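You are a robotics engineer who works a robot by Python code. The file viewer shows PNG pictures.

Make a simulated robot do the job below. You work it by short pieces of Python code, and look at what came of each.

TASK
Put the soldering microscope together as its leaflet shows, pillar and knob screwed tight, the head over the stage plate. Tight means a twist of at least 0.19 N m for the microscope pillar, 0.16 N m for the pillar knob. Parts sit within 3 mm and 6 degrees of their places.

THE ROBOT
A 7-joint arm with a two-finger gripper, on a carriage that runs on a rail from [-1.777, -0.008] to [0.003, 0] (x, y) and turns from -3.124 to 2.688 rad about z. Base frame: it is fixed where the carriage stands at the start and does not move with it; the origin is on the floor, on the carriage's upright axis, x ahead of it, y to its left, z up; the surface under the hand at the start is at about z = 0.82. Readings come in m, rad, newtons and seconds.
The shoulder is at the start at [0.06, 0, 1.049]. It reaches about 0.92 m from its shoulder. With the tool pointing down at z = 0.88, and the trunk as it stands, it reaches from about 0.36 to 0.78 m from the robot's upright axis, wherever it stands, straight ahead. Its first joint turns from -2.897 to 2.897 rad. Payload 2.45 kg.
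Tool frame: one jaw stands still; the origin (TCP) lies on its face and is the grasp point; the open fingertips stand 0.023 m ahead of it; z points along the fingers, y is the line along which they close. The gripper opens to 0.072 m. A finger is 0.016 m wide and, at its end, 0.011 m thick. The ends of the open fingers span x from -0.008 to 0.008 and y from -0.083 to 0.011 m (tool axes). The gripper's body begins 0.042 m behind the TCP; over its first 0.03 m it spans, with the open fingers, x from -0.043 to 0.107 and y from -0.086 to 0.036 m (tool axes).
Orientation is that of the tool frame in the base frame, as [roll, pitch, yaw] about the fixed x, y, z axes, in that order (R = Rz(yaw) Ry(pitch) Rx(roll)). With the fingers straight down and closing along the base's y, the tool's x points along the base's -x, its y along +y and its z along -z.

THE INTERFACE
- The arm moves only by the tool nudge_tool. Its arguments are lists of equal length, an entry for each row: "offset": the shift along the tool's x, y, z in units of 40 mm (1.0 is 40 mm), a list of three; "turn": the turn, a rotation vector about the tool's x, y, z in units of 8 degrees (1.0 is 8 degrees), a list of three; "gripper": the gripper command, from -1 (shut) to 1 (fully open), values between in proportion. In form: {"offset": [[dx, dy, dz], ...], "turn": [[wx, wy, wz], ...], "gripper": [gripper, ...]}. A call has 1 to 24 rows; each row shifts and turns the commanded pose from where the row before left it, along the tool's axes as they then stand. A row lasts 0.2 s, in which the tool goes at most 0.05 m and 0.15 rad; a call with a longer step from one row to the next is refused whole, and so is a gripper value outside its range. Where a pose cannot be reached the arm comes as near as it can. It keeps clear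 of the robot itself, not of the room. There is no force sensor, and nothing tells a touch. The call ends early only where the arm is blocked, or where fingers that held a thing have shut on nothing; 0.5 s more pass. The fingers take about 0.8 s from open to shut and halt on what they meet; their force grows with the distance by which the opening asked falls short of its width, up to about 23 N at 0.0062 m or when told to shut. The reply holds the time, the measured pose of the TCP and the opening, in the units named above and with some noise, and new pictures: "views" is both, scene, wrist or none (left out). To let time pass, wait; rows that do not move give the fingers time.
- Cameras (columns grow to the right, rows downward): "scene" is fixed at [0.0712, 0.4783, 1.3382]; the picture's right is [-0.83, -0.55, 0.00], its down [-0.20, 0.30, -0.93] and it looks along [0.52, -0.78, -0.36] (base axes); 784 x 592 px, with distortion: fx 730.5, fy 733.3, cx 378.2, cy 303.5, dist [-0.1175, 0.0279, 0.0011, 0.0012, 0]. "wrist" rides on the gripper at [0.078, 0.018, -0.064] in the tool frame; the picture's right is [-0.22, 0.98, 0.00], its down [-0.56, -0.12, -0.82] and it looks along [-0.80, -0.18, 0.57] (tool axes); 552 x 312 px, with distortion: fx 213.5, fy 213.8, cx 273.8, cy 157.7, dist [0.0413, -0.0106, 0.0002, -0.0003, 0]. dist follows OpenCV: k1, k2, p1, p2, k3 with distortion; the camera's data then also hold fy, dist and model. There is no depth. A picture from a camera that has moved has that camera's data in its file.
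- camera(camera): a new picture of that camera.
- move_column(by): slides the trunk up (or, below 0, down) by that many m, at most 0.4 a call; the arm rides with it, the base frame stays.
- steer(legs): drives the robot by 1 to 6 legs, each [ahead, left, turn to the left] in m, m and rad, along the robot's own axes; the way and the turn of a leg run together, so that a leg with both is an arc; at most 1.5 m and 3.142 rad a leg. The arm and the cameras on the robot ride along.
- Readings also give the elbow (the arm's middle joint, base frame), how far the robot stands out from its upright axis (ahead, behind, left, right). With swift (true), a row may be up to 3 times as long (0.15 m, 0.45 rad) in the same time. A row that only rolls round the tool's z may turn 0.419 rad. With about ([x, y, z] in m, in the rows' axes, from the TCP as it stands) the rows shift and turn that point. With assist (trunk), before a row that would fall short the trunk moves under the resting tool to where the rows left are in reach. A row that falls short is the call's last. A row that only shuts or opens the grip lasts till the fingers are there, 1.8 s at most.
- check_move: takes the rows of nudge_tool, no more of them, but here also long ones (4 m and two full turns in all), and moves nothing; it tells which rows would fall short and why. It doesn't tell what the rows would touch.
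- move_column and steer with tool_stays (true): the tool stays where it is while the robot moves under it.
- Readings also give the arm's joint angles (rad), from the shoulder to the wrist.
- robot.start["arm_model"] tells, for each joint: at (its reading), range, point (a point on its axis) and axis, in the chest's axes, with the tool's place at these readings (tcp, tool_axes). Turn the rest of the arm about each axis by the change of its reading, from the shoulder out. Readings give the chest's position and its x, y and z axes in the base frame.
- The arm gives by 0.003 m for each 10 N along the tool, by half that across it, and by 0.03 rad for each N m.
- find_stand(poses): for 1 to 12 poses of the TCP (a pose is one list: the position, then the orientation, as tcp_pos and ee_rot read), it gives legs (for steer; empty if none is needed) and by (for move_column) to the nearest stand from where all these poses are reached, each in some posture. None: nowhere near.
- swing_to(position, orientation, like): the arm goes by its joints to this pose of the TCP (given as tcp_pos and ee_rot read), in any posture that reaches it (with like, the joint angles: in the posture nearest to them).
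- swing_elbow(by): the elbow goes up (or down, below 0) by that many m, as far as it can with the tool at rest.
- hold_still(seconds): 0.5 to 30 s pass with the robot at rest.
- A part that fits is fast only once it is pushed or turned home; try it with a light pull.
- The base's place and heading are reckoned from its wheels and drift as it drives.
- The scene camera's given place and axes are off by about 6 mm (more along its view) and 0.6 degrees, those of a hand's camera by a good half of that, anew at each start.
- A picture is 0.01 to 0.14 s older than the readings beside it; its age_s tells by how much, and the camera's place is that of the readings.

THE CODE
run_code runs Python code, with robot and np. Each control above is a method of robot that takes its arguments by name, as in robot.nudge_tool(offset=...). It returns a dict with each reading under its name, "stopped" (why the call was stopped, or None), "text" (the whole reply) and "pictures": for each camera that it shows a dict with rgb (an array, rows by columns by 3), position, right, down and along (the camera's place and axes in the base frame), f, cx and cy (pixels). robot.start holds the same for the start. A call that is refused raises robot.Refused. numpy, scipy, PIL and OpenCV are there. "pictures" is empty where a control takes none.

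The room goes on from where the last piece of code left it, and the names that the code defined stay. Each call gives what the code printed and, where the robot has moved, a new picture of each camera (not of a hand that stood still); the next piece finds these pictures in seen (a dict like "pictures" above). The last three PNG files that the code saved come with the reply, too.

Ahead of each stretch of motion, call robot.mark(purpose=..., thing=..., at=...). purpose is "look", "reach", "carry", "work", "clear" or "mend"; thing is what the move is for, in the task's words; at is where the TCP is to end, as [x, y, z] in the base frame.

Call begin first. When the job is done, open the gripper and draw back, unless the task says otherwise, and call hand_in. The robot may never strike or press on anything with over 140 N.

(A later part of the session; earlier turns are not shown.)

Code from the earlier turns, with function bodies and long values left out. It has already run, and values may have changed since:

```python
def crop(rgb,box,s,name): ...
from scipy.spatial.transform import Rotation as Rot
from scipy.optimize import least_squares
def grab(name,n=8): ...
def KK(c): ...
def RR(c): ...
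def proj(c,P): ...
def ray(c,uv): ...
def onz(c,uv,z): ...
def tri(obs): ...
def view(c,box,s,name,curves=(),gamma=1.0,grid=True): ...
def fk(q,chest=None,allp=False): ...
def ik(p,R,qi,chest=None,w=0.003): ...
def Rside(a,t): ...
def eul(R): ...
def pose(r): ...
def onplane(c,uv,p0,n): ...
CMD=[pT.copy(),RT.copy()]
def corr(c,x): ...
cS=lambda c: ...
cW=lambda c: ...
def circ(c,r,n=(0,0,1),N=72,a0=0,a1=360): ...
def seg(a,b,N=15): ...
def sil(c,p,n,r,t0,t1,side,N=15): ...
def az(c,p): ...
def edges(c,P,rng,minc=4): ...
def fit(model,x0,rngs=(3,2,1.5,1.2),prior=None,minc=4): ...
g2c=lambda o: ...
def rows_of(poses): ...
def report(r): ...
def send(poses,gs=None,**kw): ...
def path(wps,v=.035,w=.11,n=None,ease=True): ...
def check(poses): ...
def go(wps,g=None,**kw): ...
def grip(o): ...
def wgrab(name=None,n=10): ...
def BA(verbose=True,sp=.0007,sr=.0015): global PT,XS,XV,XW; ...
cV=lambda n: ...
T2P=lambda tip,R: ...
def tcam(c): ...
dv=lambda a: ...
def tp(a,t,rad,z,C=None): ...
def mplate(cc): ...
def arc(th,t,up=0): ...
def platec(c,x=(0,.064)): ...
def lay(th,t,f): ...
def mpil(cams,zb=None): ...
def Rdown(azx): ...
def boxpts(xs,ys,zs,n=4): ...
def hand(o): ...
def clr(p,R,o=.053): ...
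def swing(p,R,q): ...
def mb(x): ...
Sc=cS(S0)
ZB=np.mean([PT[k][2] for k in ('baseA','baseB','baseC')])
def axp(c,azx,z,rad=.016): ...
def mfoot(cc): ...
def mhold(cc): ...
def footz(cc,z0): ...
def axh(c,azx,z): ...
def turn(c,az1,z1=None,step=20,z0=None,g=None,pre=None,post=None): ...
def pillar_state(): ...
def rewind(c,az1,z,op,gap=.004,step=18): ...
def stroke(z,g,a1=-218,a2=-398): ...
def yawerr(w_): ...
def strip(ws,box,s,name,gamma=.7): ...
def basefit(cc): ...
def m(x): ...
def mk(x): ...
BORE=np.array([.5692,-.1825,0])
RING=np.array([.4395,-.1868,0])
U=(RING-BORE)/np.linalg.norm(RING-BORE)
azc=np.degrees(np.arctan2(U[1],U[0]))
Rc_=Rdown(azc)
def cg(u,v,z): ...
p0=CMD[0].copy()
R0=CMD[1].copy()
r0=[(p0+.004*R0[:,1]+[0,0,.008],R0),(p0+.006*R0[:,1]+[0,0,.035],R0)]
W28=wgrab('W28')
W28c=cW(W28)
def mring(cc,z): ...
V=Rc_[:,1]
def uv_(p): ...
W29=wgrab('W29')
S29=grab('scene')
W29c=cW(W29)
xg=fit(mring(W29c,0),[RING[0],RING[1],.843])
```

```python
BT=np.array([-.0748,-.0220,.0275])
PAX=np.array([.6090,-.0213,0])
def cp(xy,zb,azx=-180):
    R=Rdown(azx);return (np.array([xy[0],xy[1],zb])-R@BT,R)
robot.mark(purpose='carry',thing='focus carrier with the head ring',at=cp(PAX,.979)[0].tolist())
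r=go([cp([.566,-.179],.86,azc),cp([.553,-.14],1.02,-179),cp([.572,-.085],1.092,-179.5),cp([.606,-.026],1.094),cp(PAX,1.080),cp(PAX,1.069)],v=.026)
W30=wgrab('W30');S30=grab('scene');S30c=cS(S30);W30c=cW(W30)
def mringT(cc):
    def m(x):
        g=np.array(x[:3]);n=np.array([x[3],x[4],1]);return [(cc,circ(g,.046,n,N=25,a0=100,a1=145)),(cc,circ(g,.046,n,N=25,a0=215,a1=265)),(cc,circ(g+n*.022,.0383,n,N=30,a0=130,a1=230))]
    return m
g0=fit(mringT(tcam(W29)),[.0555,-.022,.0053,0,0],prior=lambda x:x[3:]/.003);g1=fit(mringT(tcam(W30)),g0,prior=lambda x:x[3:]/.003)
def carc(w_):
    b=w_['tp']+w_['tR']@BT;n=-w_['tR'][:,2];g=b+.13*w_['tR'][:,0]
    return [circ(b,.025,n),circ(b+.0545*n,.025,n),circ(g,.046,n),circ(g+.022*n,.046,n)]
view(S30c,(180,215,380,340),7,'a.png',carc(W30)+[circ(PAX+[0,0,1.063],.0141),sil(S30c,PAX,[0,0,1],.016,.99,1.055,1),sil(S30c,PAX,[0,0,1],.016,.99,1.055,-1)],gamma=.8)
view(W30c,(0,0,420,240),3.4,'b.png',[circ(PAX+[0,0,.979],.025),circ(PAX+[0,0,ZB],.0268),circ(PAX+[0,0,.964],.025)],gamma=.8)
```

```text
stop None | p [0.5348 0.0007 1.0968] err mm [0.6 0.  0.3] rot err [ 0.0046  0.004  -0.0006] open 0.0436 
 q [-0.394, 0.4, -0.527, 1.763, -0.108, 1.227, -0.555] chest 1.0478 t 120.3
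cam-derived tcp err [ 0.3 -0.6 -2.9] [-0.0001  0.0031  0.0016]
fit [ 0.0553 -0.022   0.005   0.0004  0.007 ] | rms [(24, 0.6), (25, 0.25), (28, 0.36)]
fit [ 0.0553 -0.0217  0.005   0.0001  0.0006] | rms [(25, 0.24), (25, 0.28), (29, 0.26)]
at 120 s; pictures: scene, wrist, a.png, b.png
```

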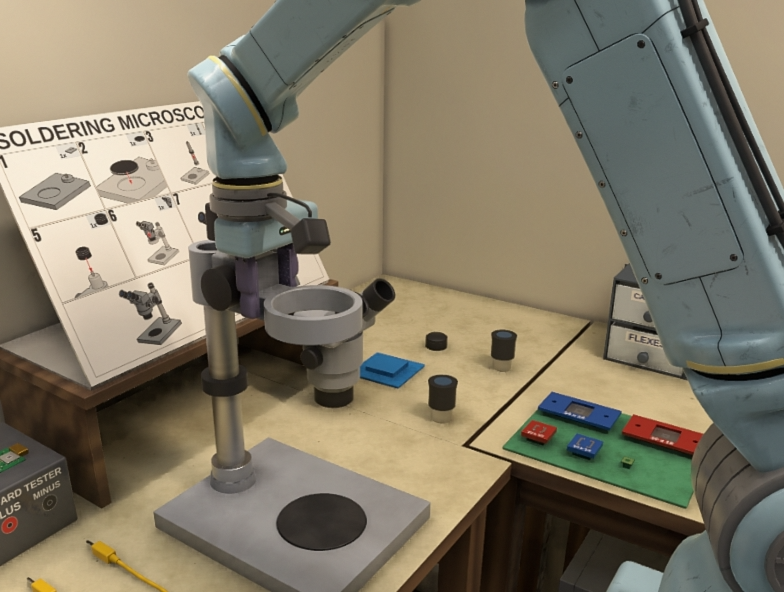

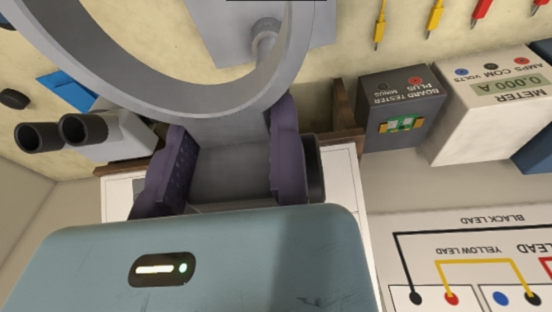

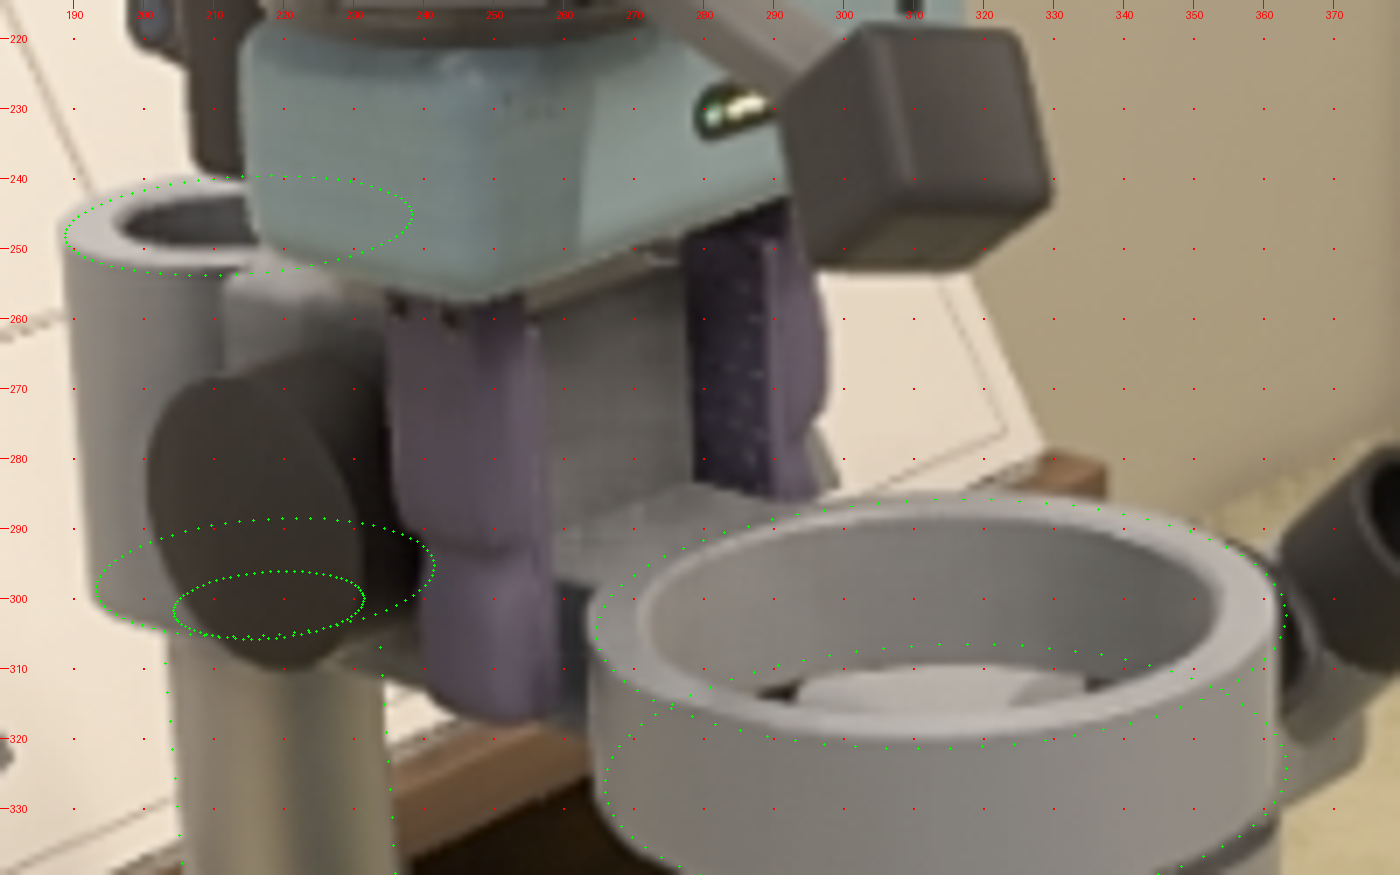

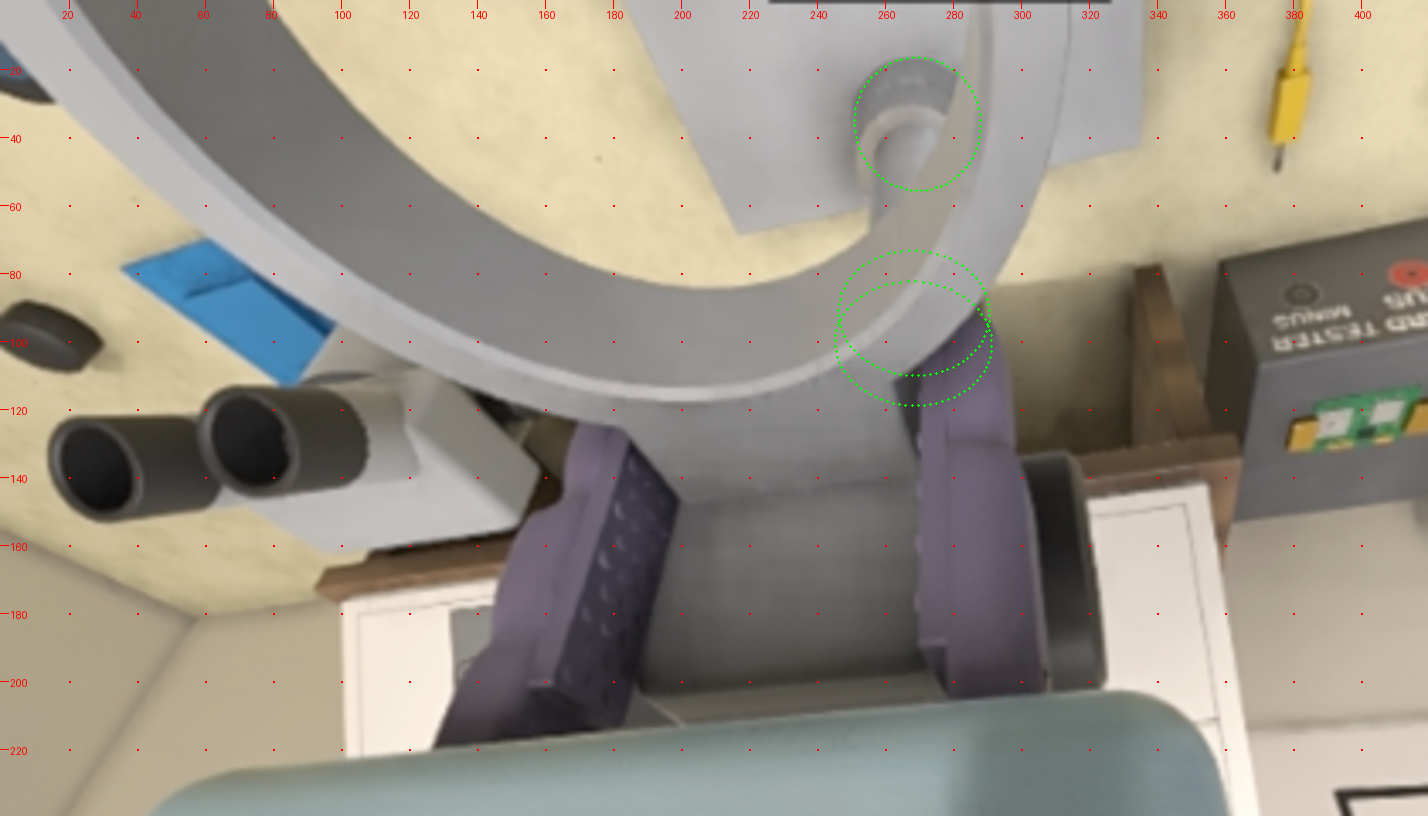

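```python
PC2=PAX+[-.0007,0,0]
r=send([cp(PC2,1.066),cp(PC2,1.061),cp(PC2,1.055)])
if pose(r)[0][2]-CMD[0][2]<.002:
    r=send([cp(PC2,z) for z in (1.049,1.040,1.030,1.020)])
    if pose(r)[0][2]-CMD[0][2]<.003:
        r=send([cp(PC2,z) for z in (1.012,1.002,.992,.985,.980)])
W31=wgrab('W31');S31=grab('scene');S31c=cS(S31)
g1=fit(mringT(tcam(W31)),g0,prior=lambda x:x[3:]/.01)
view(S31c,(180,280,390,440),6.5,'a.png',carc(W31),gamma=.8)
```

```text
stop None | p [ 0.533  -0.0001  1.0817] err mm [-0.5 -0.8 -0.8] rot err [ 0.0004  0.002  -0.0036] open 0.0436 
 q [-0.391, 0.412, -0.522, 1.789, -0.084, 1.18, -0.543] chest 1.0478 t 121.1
stop None | p [0.5336 0.0004 1.0482] err mm [ 0.1 -0.3  0.7] rot err [0.0036 0.001  0.0006] open 0.0436 
 q [-0.372, 0.454, -0.499, 1.841, -0.017, 1.072, -0.539] chest 1.0479 t 122.4
stop None | p [0.5335 0.0003 1.008 ] err mm [ 0.  -0.4  0.5] rot err [ 0.0006 -0.003  -0.0026] open 0.0436 
 q [-0.351, 0.508, -0.469, 1.892, 0.059, 0.944, -0.532] chest 1.0479 t 123.7
cam-derived tcp err [ 0.6 -0.8 -0.6] [-0.0026 -0.0016 -0.0008]
fit [ 0.0553 -0.0218  0.0049  0.0011  0.0065] | rms [(22, 0.47), (24, 0.37), (30, 0.17)]
at 124 s; pictures: scene, wrist, a.png
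```

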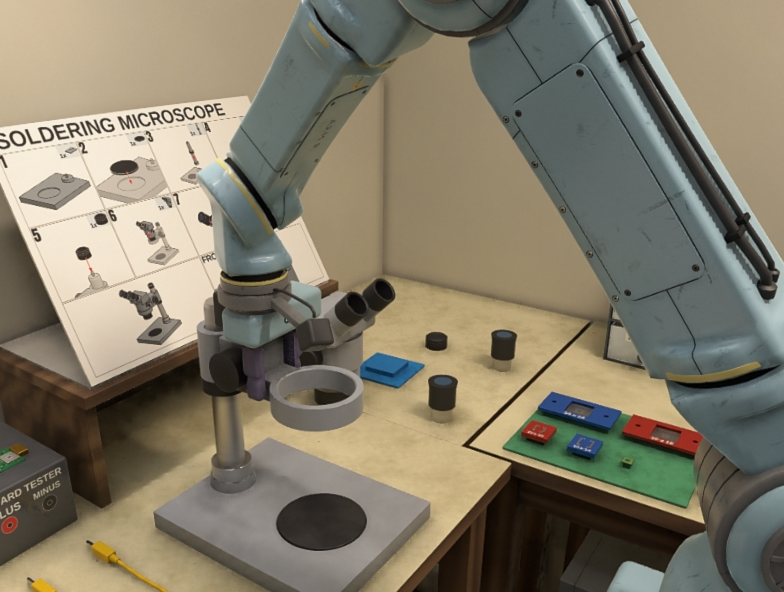

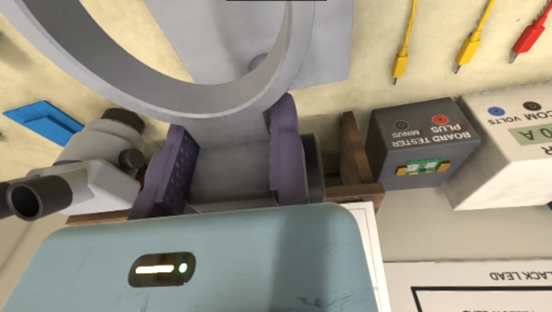

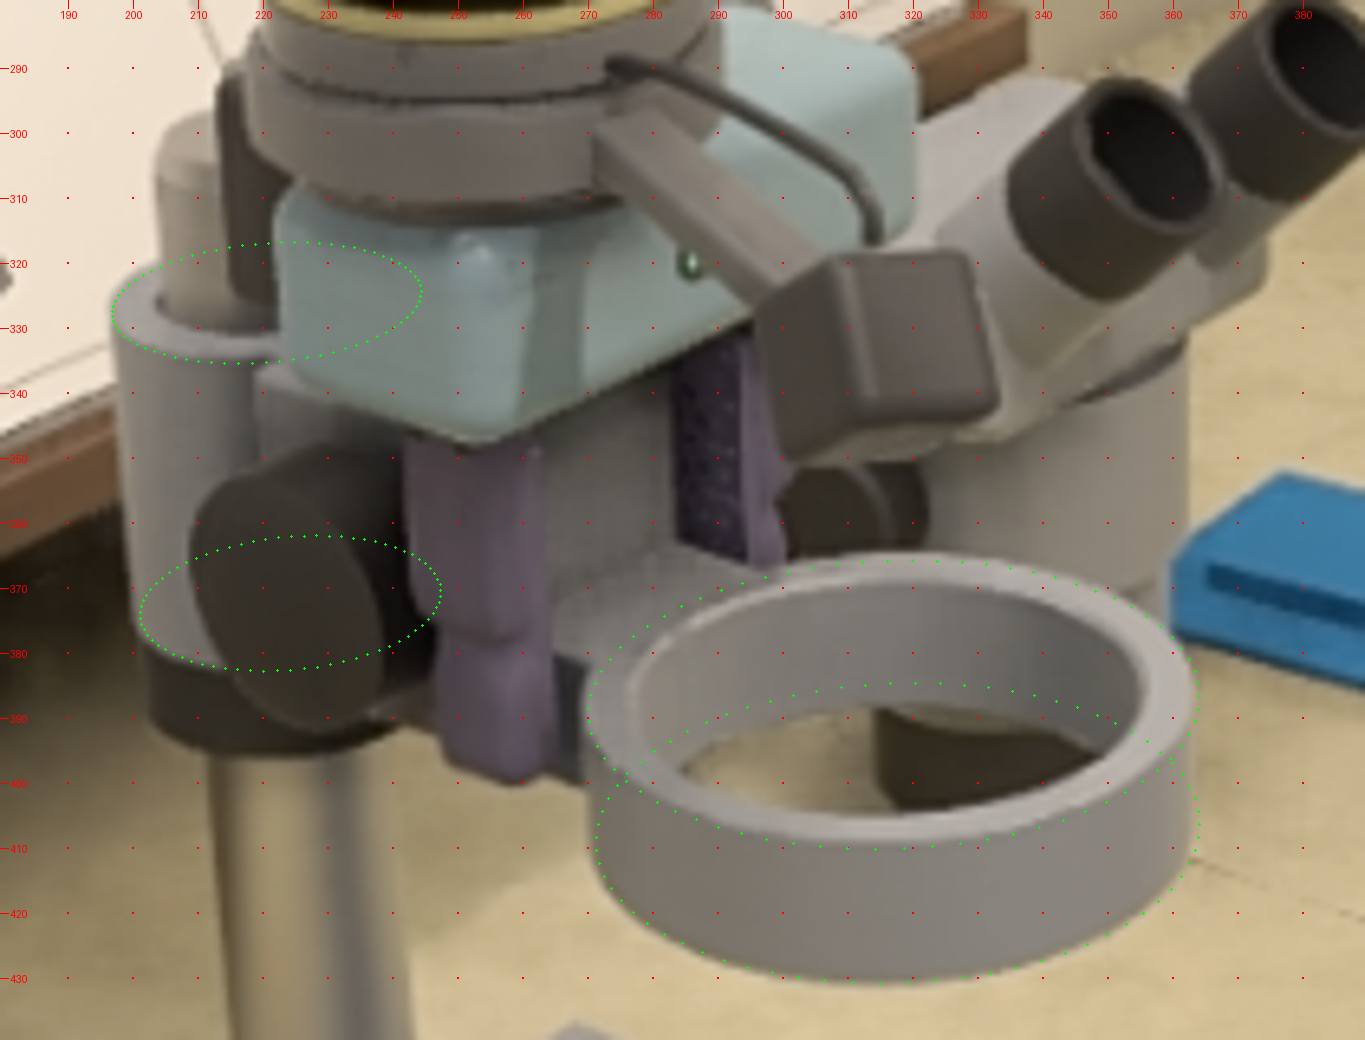

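```python
robot.mark(purpose='work',thing='focus carrier with the head ring',at=cp(PC2,.976)[0].tolist())
r=send([cp(PC2,.9775),cp(PC2,.9757)])
S32=grab('scene');S32c=cS(S32)
def mkn(cams):
    def m(x):
        out=[]
        for cc in cams:
            b=np.array([x[0],x[1],.8203]);t=np.array(x[:3]);a=az(cc,b)
            out+=[(cc,circ(b,x[3],a0=a-75,a1=a+75,N=20)),(cc,circ(t,x[3],a0=a+105,a1=a+255,N=20)),(cc,sil(cc,b,[0,0,1],x[3],.003,.014,1,6)),(cc,sil(cc,b,[0,0,1],x[3],.003,.014,-1,6))]
        return out
    return m
xn=fit(mkn([S32c,W28c]),[.627,-.526,.837,.017],rngs=(3,2,1.5,1.2))
view(S32c,(415,320,460,360),16,'a.png',[P for c,P in mkn([S32c])(xn)],gamma=.6)
view(W28c,(5,165,70,210),14,'b.png',[P for c,P in mkn([W28c])(xn)],gamma=.6)
def Rt(azx,ph): return Rdown(azx)@Rot.from_rotvec([0,np.radians(ph),0]).as_matrix()
for ph in (0,-10,-14,-18):
    R=Rt(-223,ph);p=np.array([xn[0],xn[1],.8245])-R@[0,-.017,.023];print(ph,ik(p,R,np.array([.7,1.3,-.1,.5,-.3,1.6,-.5])))
```

```text
stop None | p [0.5334 0.0005 1.0077] err mm [-0.1 -0.2  4.5] rot err [-0.0016 -0.008  -0.0046] open 0.0436 
 q [-0.353, 0.51, -0.471, 1.894, 0.063, 0.937, -0.527] chest 1.0502 t 124.3
fit [ 0.6239 -0.5218  0.8389  0.018 ] | rms [(20, 0.11), (20, 0.27), (6, 0.01), (6, 0.15), (20, 0.11), (20, 0.45), (6, 0.13), (6, 0.11)]
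0 (array([ 0.7103,  1.5056, -0.1421,  0.2125, -0.3498,  1.6448, -0.4842]), np.float64(0.02952239302364015))
-10 (array([ 0.7067,  1.4648, -0.1123,  0.3151, -0.2887,  1.4068, -0.3925]), np.float64(5.2672869478996465e-05))
-14 (array([ 0.6976,  1.3369, -0.0901,  0.6146, -0.2058,  1.1108, -0.3043]), np.float64(8.32797339768978e-05))
-18 (array([ 0.6936,  1.2741, -0.0825,  0.7713, -0.1495,  0.9148, -0.251 ]), np.float64(0.00010320888052442274))
at 124 s; pictures: scene, wrist, a.png, b.png
```

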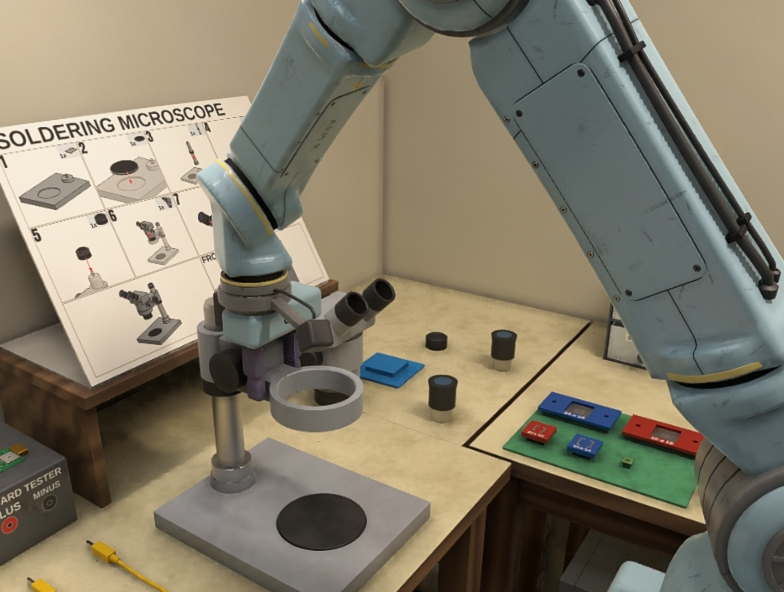

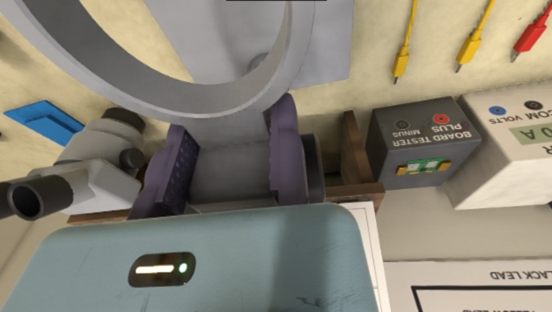

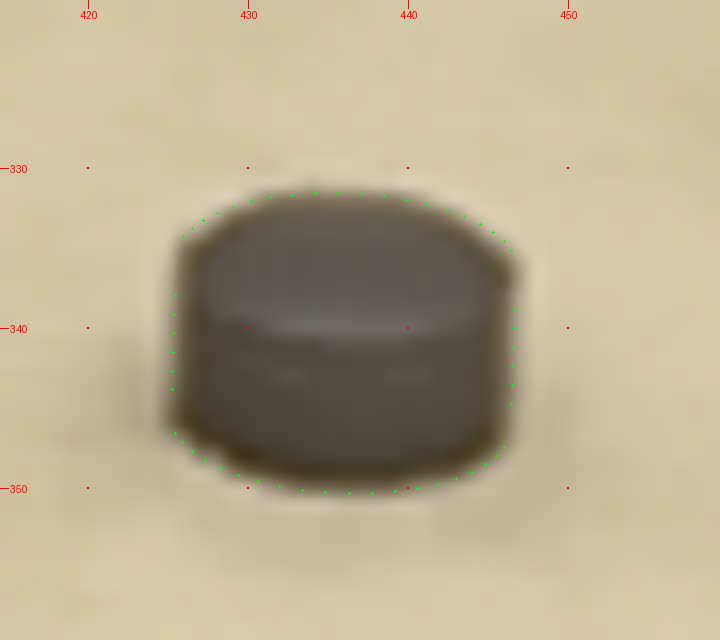

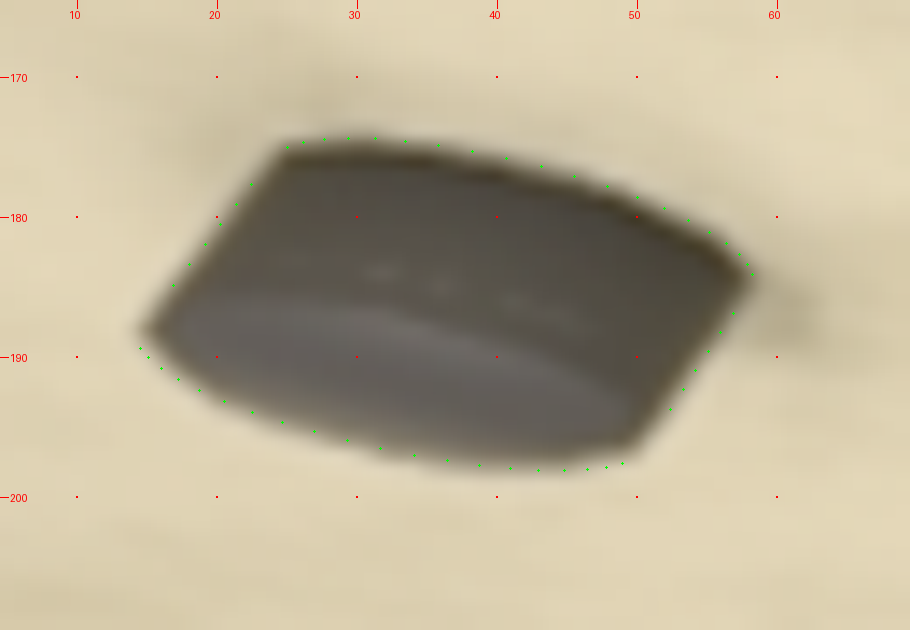

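```python
KN=np.array([xn[0],xn[1],0]);PH=-13;Rk=Rt(-223,PH)
def kp(z,gap=0,C=None):
    C=KN if C is None else C
    return (C+[0,0,z]-Rk@np.array([0,-.0176-gap,.015]),Rk)
ZK=.8205+.0014+.0018+.008*np.cos(np.radians(PH))
p0=cp(PC2,.9795)[0];R0=CMD[1].copy()
robot.mark(purpose='clear',thing='focus carrier with the head ring',at=(p0+[-.004,.004,.06]).tolist())
r=send([(p0,R0),(p0,R0),(p0+[-.002,.003,.004],R0),(p0+[-.0035,.004,.025],R0)],[0,.052,.052,.052])
robot.mark(purpose='reach',thing='pillar knob',at=kp(ZK)[0].tolist())
r=go([(p0+[-.01,.003,.065],R0),([.505,-.06,1.09],Rt(-184,-1)),([.49,-.24,1.075],Rt(-200,-6)),([.545,-.43,1.0],Rt(-217,-12)),kp(.90,.005,KN+[-.008,.007,0]),kp(.858,.005)],v=.036)
W33=wgrab('W33');S33=grab('scene');W33c=cW(W33);S33c=cS(S33)
view(W33c,(170,10,320,140),9,'a.png',[circ(KN+[0,0,.8205],.018),circ(KN+[0,0,.839],.018)],gamma=.6)
def mcar(cc):
    def m(x):
        g=np.array(x[:3]);n=np.array([x[3],x[4],1]);a=az(cc,g);return [(cc,circ(g-.022*n,.046,n,a0=a-80,a1=a+80,N=40)),(cc,circ(g,.0455,n,a0=a+95,a1=a+200,N=25)),(cc,circ(g,.0455,n,a0=a-70,a1=a+70,N=25)),(cc,circ(g-.022*n,.0383,n,a0=a+140,a1=a+220,N=25))]
    return m
xg=fit(mcar(S33c),[.479,-.0213,1.0015,0,0],prior=lambda x:np.r_[(x[2]-1.0018)/.0005,x[3:]/.01])
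view(S33c,(180,280,390,440),6.5,'b.png',[P for c,P in mcar(S33c)(xg)],gamma=.8)
```

```text
stop None | p [0.5292 0.0046 1.0317] err mm [-0.8 -0.1 -0.3] rot err [ 0.0036 -0.004  -0.0016] open 0.0514 
 q [-0.37, 0.466, -0.48, 1.878, 0.012, 1.007, -0.518] chest 1.0483 t 125.8
stop None | p [ 0.6363 -0.5032  0.8718] err mm [-0.5 -0.2 -0.8] rot err [ 0.0038  0.0032 -0.002 ] open 0.0514 
 q [0.581, 1.377, -0.607, 0.527, 0.281, 1.307, -0.51] chest 1.0488 t 130.2
cam-derived tcp err [-0.6  0.8 -2. ] [ 0.0005  0.0045 -0.0004]
fit [ 0.4742 -0.0162  1.0059 -0.      0.001 ] | rms [(40, 0.39), (23, 0.54), (25, 0.39), (23, 0.48)]
at 130 s; pictures: scene, wrist, a.png, b.png
```

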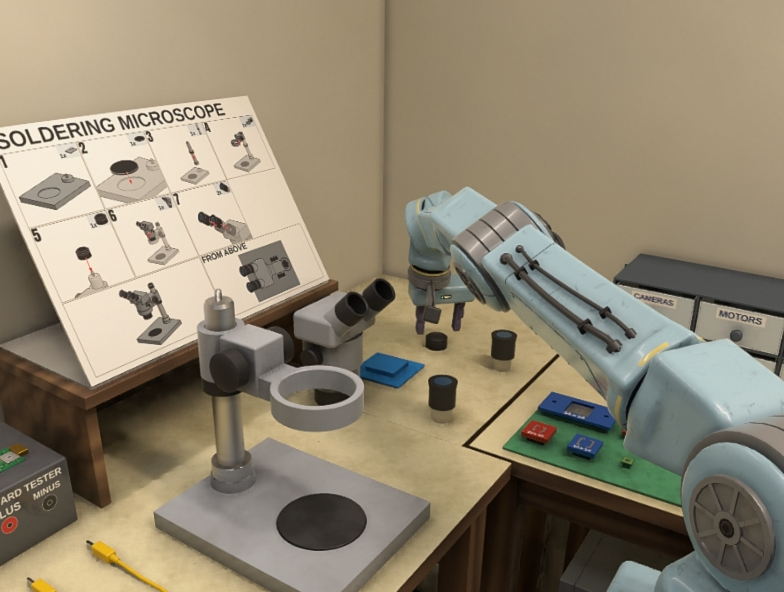

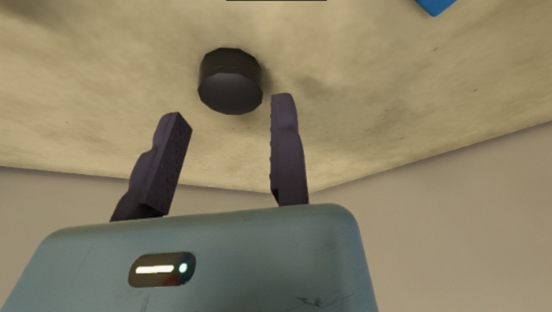

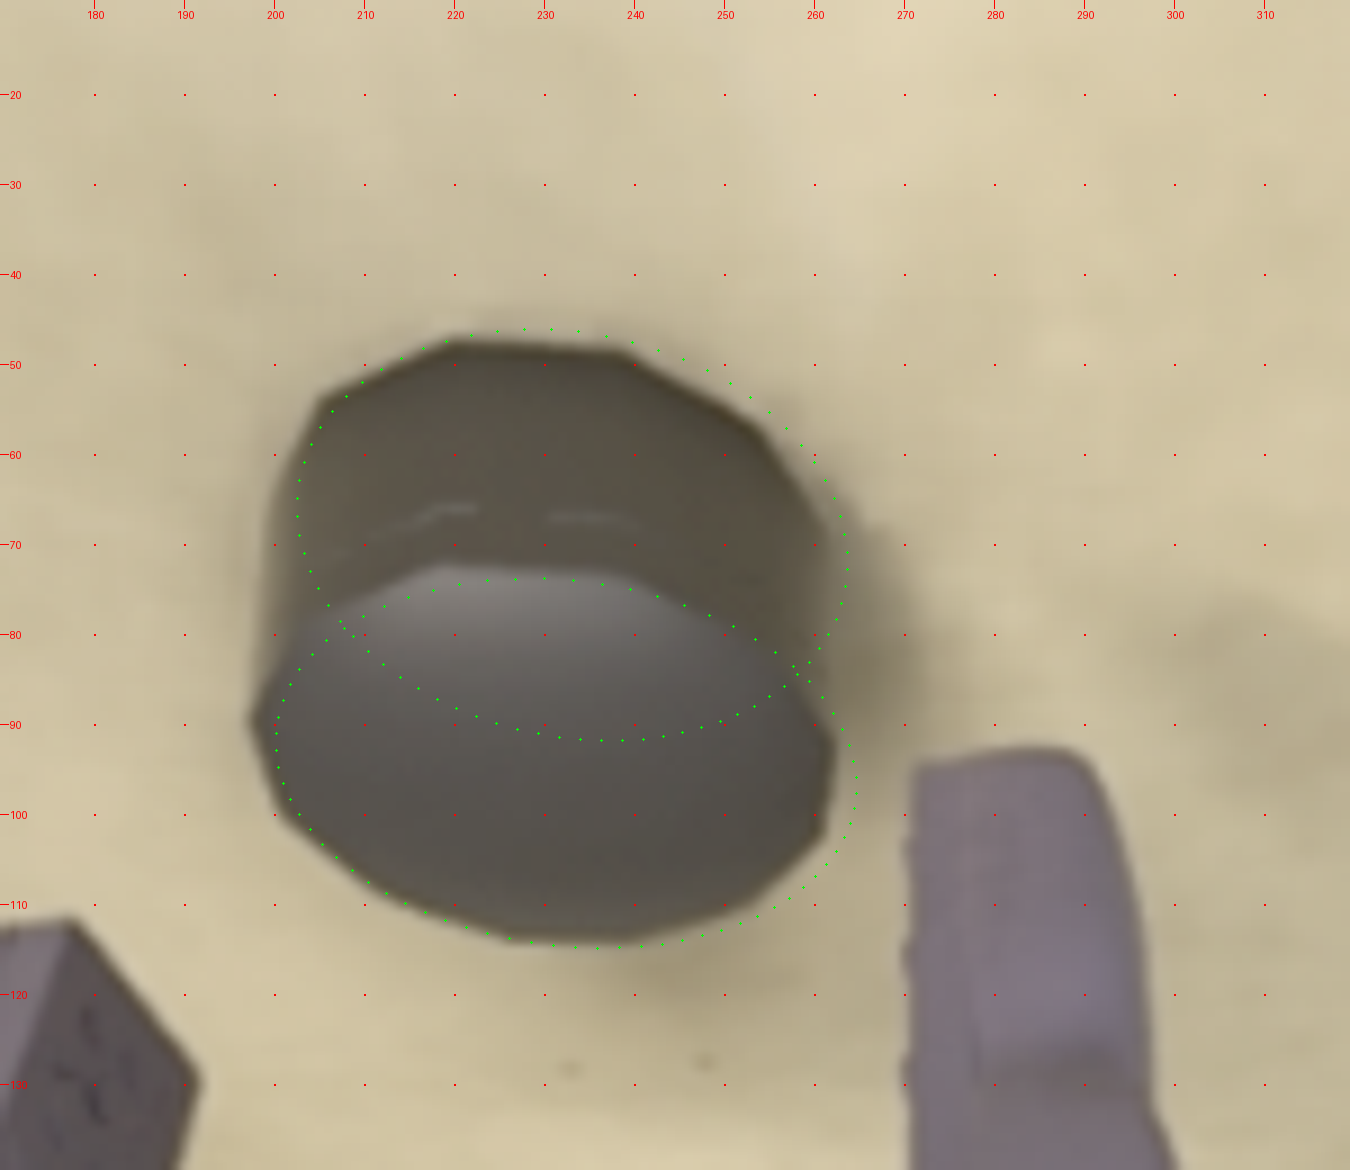

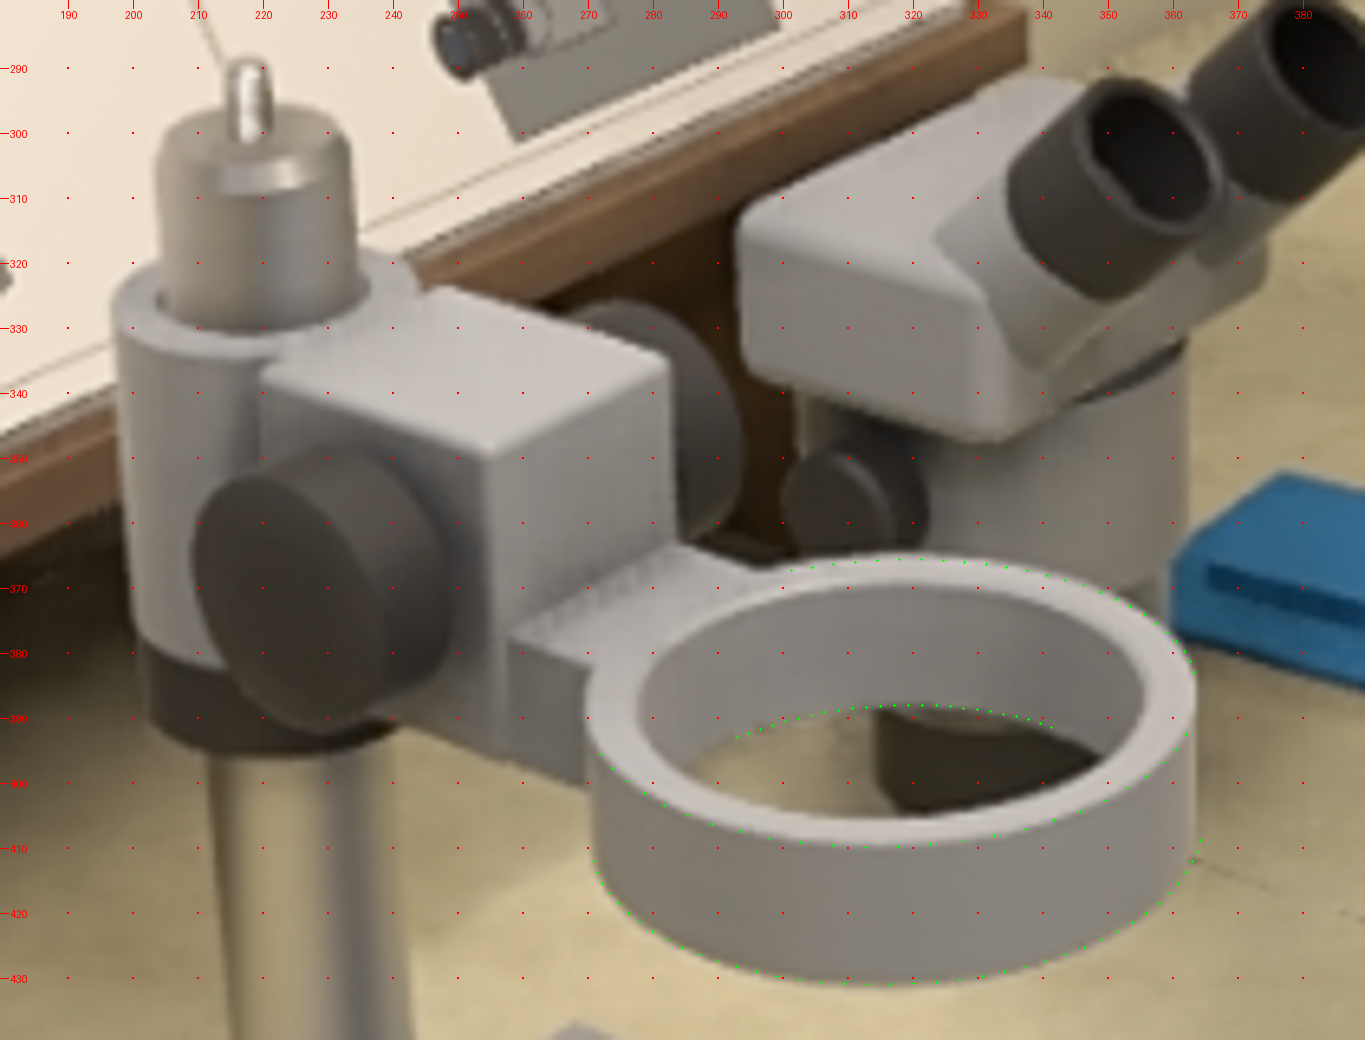

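```python
vb=np.array([onz(W33c,uv,.8203) for uv in [(205,53.5),(219.5,46.8),(239,48),(253.5,56.5)]])
vt=np.array([onz(W33c,uv,.8385) for uv in [(197,89.5),(200.5,99.5),(226,114.3),(241,114.3),(253.5,110),(261.3,102.3),(262.5,91.5),(218,72),(238,73)]])
allv=np.vstack([vb,vt])[:,:2]
s=least_squares(lambda x:np.linalg.norm(allv-x[:2],axis=1)-x[2],[.624,-.522,.018]);print(s.x,s.fun)
an=np.degrees(np.arctan2(allv[:,1]-s.x[1],allv[:,0]-s.x[0]));print(an,an%30)
print(W33['tp']-CMD[0])
```

```text
[ 0.6228 -0.5226  0.0184] [-0.0002 -0.0005 -0.0004 -0.0006  0.0001 -0.0004  0.0004  0.0001 -0.0002 -0.0001  0.0003  0.0008  0.0008]
[ 165.8064  134.888   101.9956   72.0167 -167.149  -139.938   -75.6793  -45.5016  -15.2058   14.4909   45.3622  133.2857  103.8894] [15.8064 14.888  11.9956 12.0167 12.851  10.062  14.3207 14.4984 14.7942 14.4909 15.3622 13.2857 13.8894]
[-0.0006  0.0003 -0.0014]
at 130 s; pictures: none, as the robot has not moved
```

```python
KN=np.array([.6233,-.5227,0]);Rk=Rt(-211,PH)
robot.mark(purpose='reach',thing='pillar knob',at=kp(ZK)[0].tolist())
ps=path([kp(ZK+.004,.004)],n=3,ease=False)+[kp(ZK+.0005,.0015),kp(ZK,.0001),kp(ZK,.0001)]
print(check(ps))
r=send(ps,[.046]*5+[0])
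W34=wgrab('W34');S34=grab('scene');W34c=cW(W34)
def poly(c,r,R,ph0,ks,N=4):
    out=[]
    for k in ks:
        a=np.radians([ph0+30*k,ph0+30*k+30]);v=np.array(c)+r*(np.outer(np.cos(a),R[:,0])+np.outer(np.sin(a),R[:,1]));out.append(seg(v[0]*.8+v[1]*.2,v[0]*.2+v[1]*.8,N))
    return out
def mknT(cc,ph=PH):
    def m(x):
        R=Rot.from_rotvec([x[4],np.radians(-ph)+x[3],0]).as_matrix();b=np.array(x[:3]);t=b-R[:,2]*.0182
        return [(cc,P) for P in poly(b,.0181,R,15+np.degrees(x[5]),[-2,-1,0,1])+poly(t,.0181,R,15+np.degrees(x[5]),[-2,-1,0,4,5,6])]
    return m
kb=W34['tR'].T@(KN+[0,0,.8203]-W34['tp']);print(kb)
k0=fit(mknT(tcam(W34)),np.r_[kb,0,0,0],prior=lambda x:x[3:5]/.01)
view(tcam(W34),(170,50,320,180),9,'a.png',[P for c,P in mknT(tcam(W34))(k0)],gamma=.55)
```

```text
every row is in reach
stop None | p [ 0.6289 -0.5058  0.8474] err mm [-0.6 -0.   1.3] rot err [0.0023 0.0031 0.0016] open 0.0372 
 q [0.613, 1.389, -0.527, 0.562, 0.29, 1.244, -0.738] chest 1.0488 t 132.3
cam-derived tcp err [-0.7  0.5 -1. ] [0.0011 0.0046 0.0024]
[ 0.0018 -0.0175  0.0262]
fit [ 0.0016 -0.0183  0.0256 -0.0482  0.0056  0.0149] | rms [(4, 0.13), (4, 0.41), (4, 0.21), (4, 0.41), (3, 0.15), (4, 0.2), (4, 0.28), (4, 0.38), (4, 0.24), (4, 0.33)]
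at 132 s; pictures: scene, wrist, a.png
```

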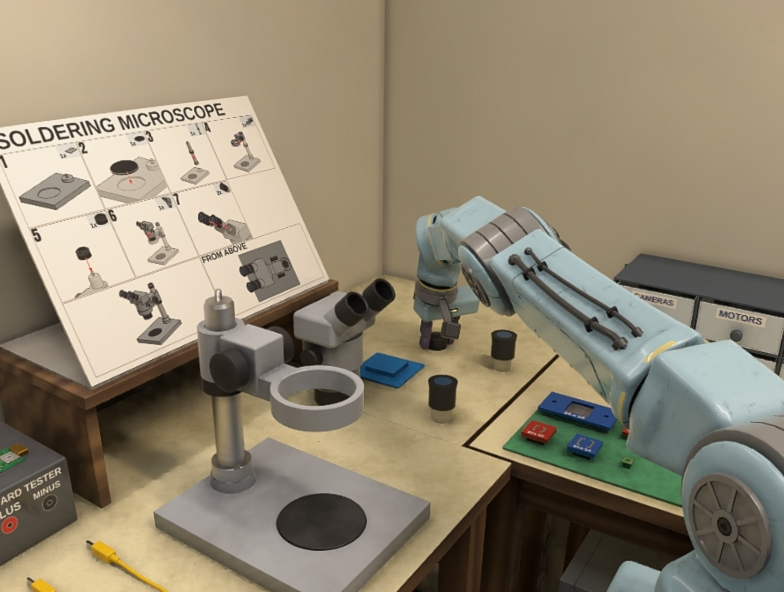

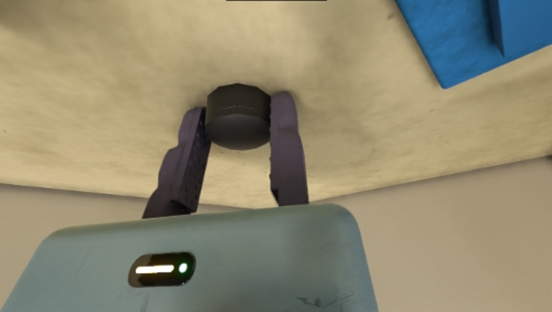

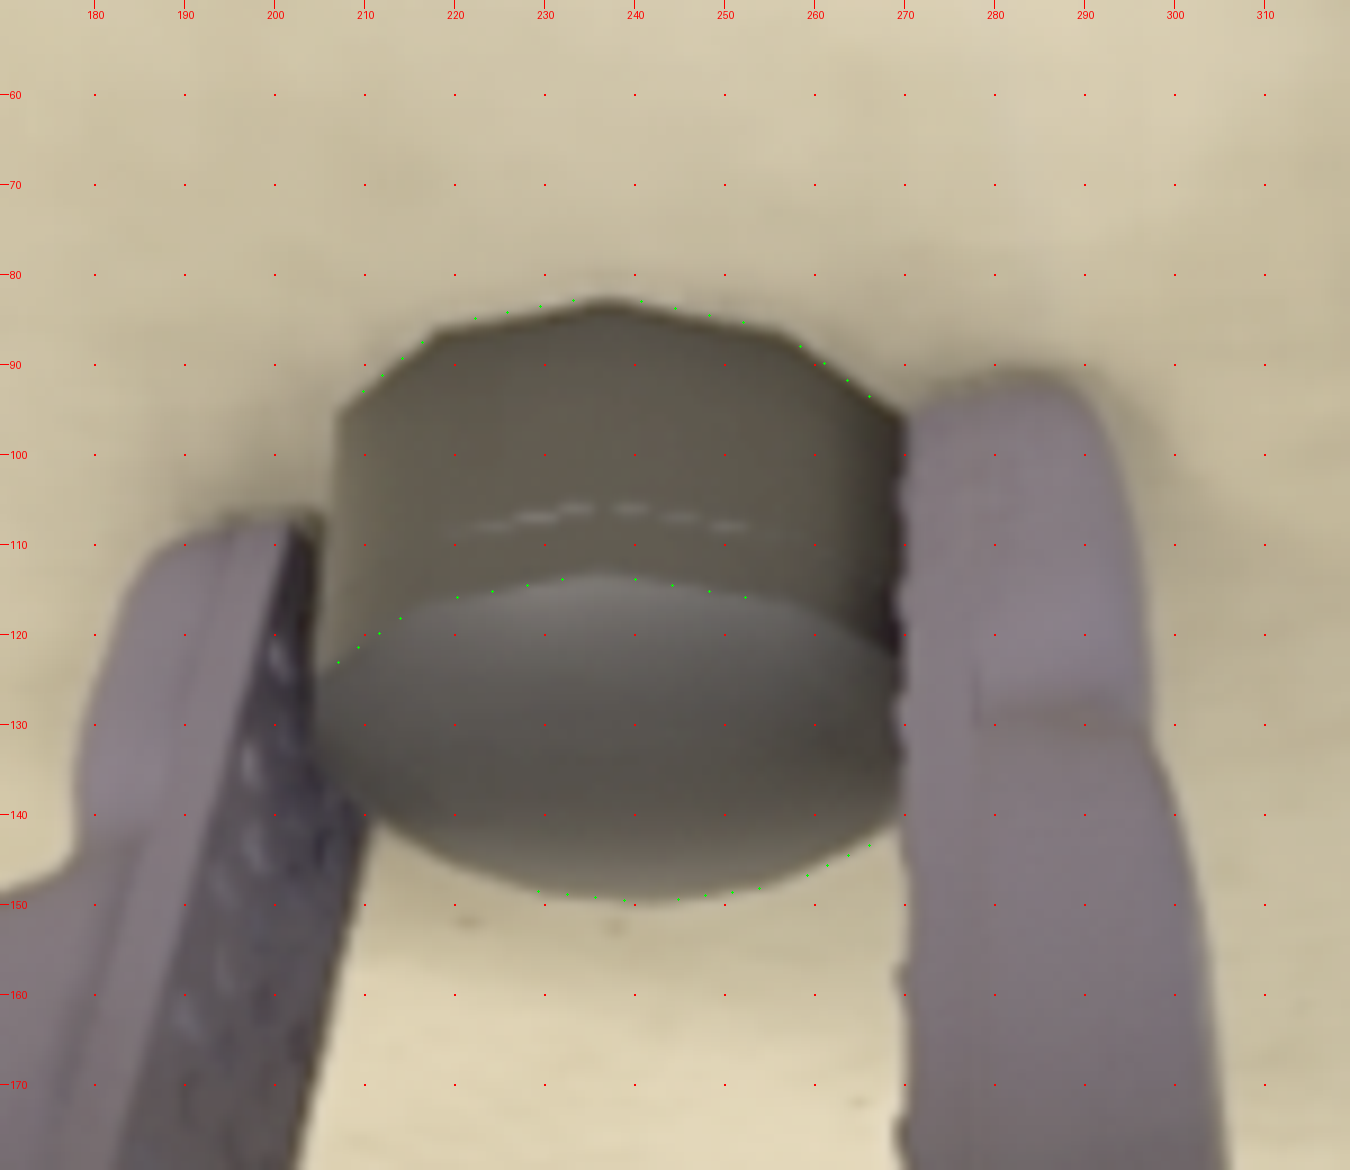

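```python
KB=np.array([.0013,-.0185,.026])
def kn(xy,zb,azx,ph=PH,H=None):
    R=Rt(azx,ph);H=KB if H is None else H;return (np.array([xy[0],xy[1],zb])-R@H,R)
def mtop(cc):
    def m(x):
        p=np.array([x[0],x[1],0]);return [(cc,sil(cc,p,[0,0,1],.016,1.04,1.056,1)),(cc,sil(cc,p,[0,0,1],.016,1.04,1.056,-1)),(cc,sil(cc,p,[0,0,1],.004,1.069,1.074,1,5)),(cc,sil(cc,p,[0,0,1],.004,1.069,1.074,-1,5))]
    return m
fit(mtop(S33c),PAX[:2],prior=lambda x:(x-PAX[:2])/.001)
wps=[kn([.612,-.51],.87,-208),kn([.545,-.42],1.04,-165),kn([.545,-.24],1.11,-110),kn([.595,-.06],1.112,-58),kn(PAX,1.093,-50),kn(PAX,1.081,-50)]
ps=path(wps,v=.045,w=.138);print(len(ps),np.min([clr(p,R,.037) for p,R in ps[4:]],0),check(ps[:24]))
print(ik(*ps[-1],np.array([.1,.6,0,1.4,-.4,1.5,-2.7])))
```

```text
fit [ 0.6089 -0.0215] | rms [(15, 0.23), (14, 0.23), (5, 0.2), (5, 0.41)]
23 [0.101 0.084 0.072 0.988] every row is in reach
(array([ 0.1617,  0.5759,  0.072 ,  1.3772, -0.3613,  1.618 , -2.8858]), np.float64(1.3766688614211693e-05))
at 132 s; pictures: scene, wrist
```

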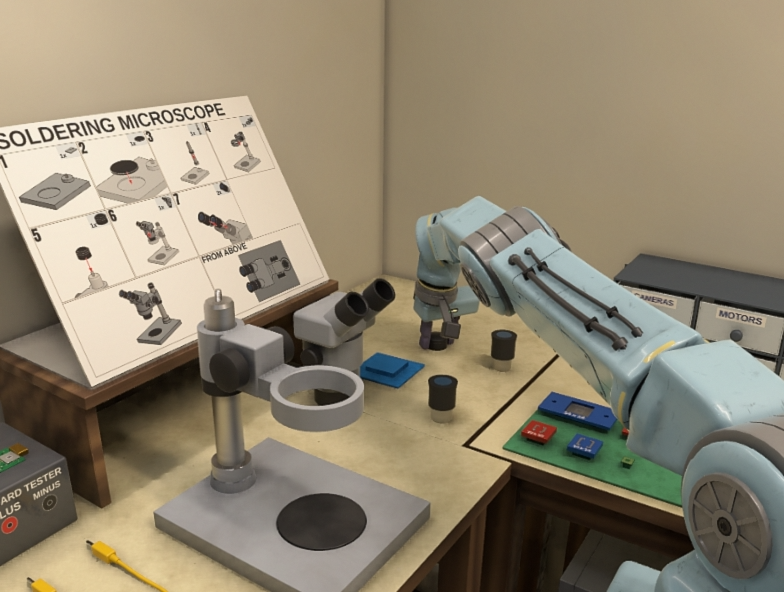

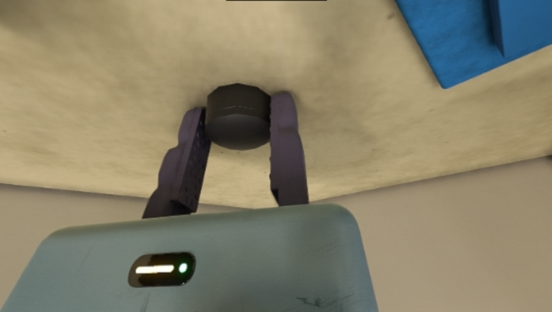

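```python
def steps(ps):
    o,t=rows_of(ps);return np.linalg.norm(o,axis=1).max()*.04,np.linalg.norm(t,axis=1).max()*np.radians(8)
PAX=np.array([.6089,-.0215,0])
ps=path(wps[:-2]+[kn(PAX,1.090,-52)],v=.04,w=.14,n=23)+[kn(PAX,1.081,-52)];print(steps(ps),check(ps))
robot.mark(purpose='carry',thing='pillar knob',at=kn(PAX,1.07,-52)[0].tolist())
r=send(ps)
W35=wgrab('W35');S35=grab('scene');W35c=cW(W35);S35c=cS(S35)
def knc(w_):
    b=w_['tp']+w_['tR']@KB;return [circ(b,.018),circ(b+[0,0,.0185],.018)]
view(W35c,(170,10,320,170),7,'a.png',knc(W35)+[circ(PAX+[0,0,1.063],.0141),circ(PAX+[0,0,1.0345],.025)],gamma=.6)
view(S35c,(180,255,260,335),14,'b.png',knc(W35)+[circ(PAX+[0,0,1.063],.0141)],gamma=.6)
print(W35['tp']+W35['tR']@KB)
```

```text
(np.float64(0.04307299076208912), np.float64(0.13629715938109993)) every row is in reach
stop None | p [ 0.5963 -0.0349  1.1066] err mm [-0.8  1.6 -0. ] rot err [ 0.002  -0.0041 -0.0055] open 0.0372 
 q [0.257, 0.576, 0.22, 1.391, -0.419, 1.592, -2.782] chest 1.0495 t 137.5
cam-derived tcp err [ 1.   1.9 -1. ] [ 0.0029 -0.0031 -0.0051]
[ 0.6091 -0.0197  1.0806]
at 138 s; pictures: scene, wrist, a.png, b.png
```

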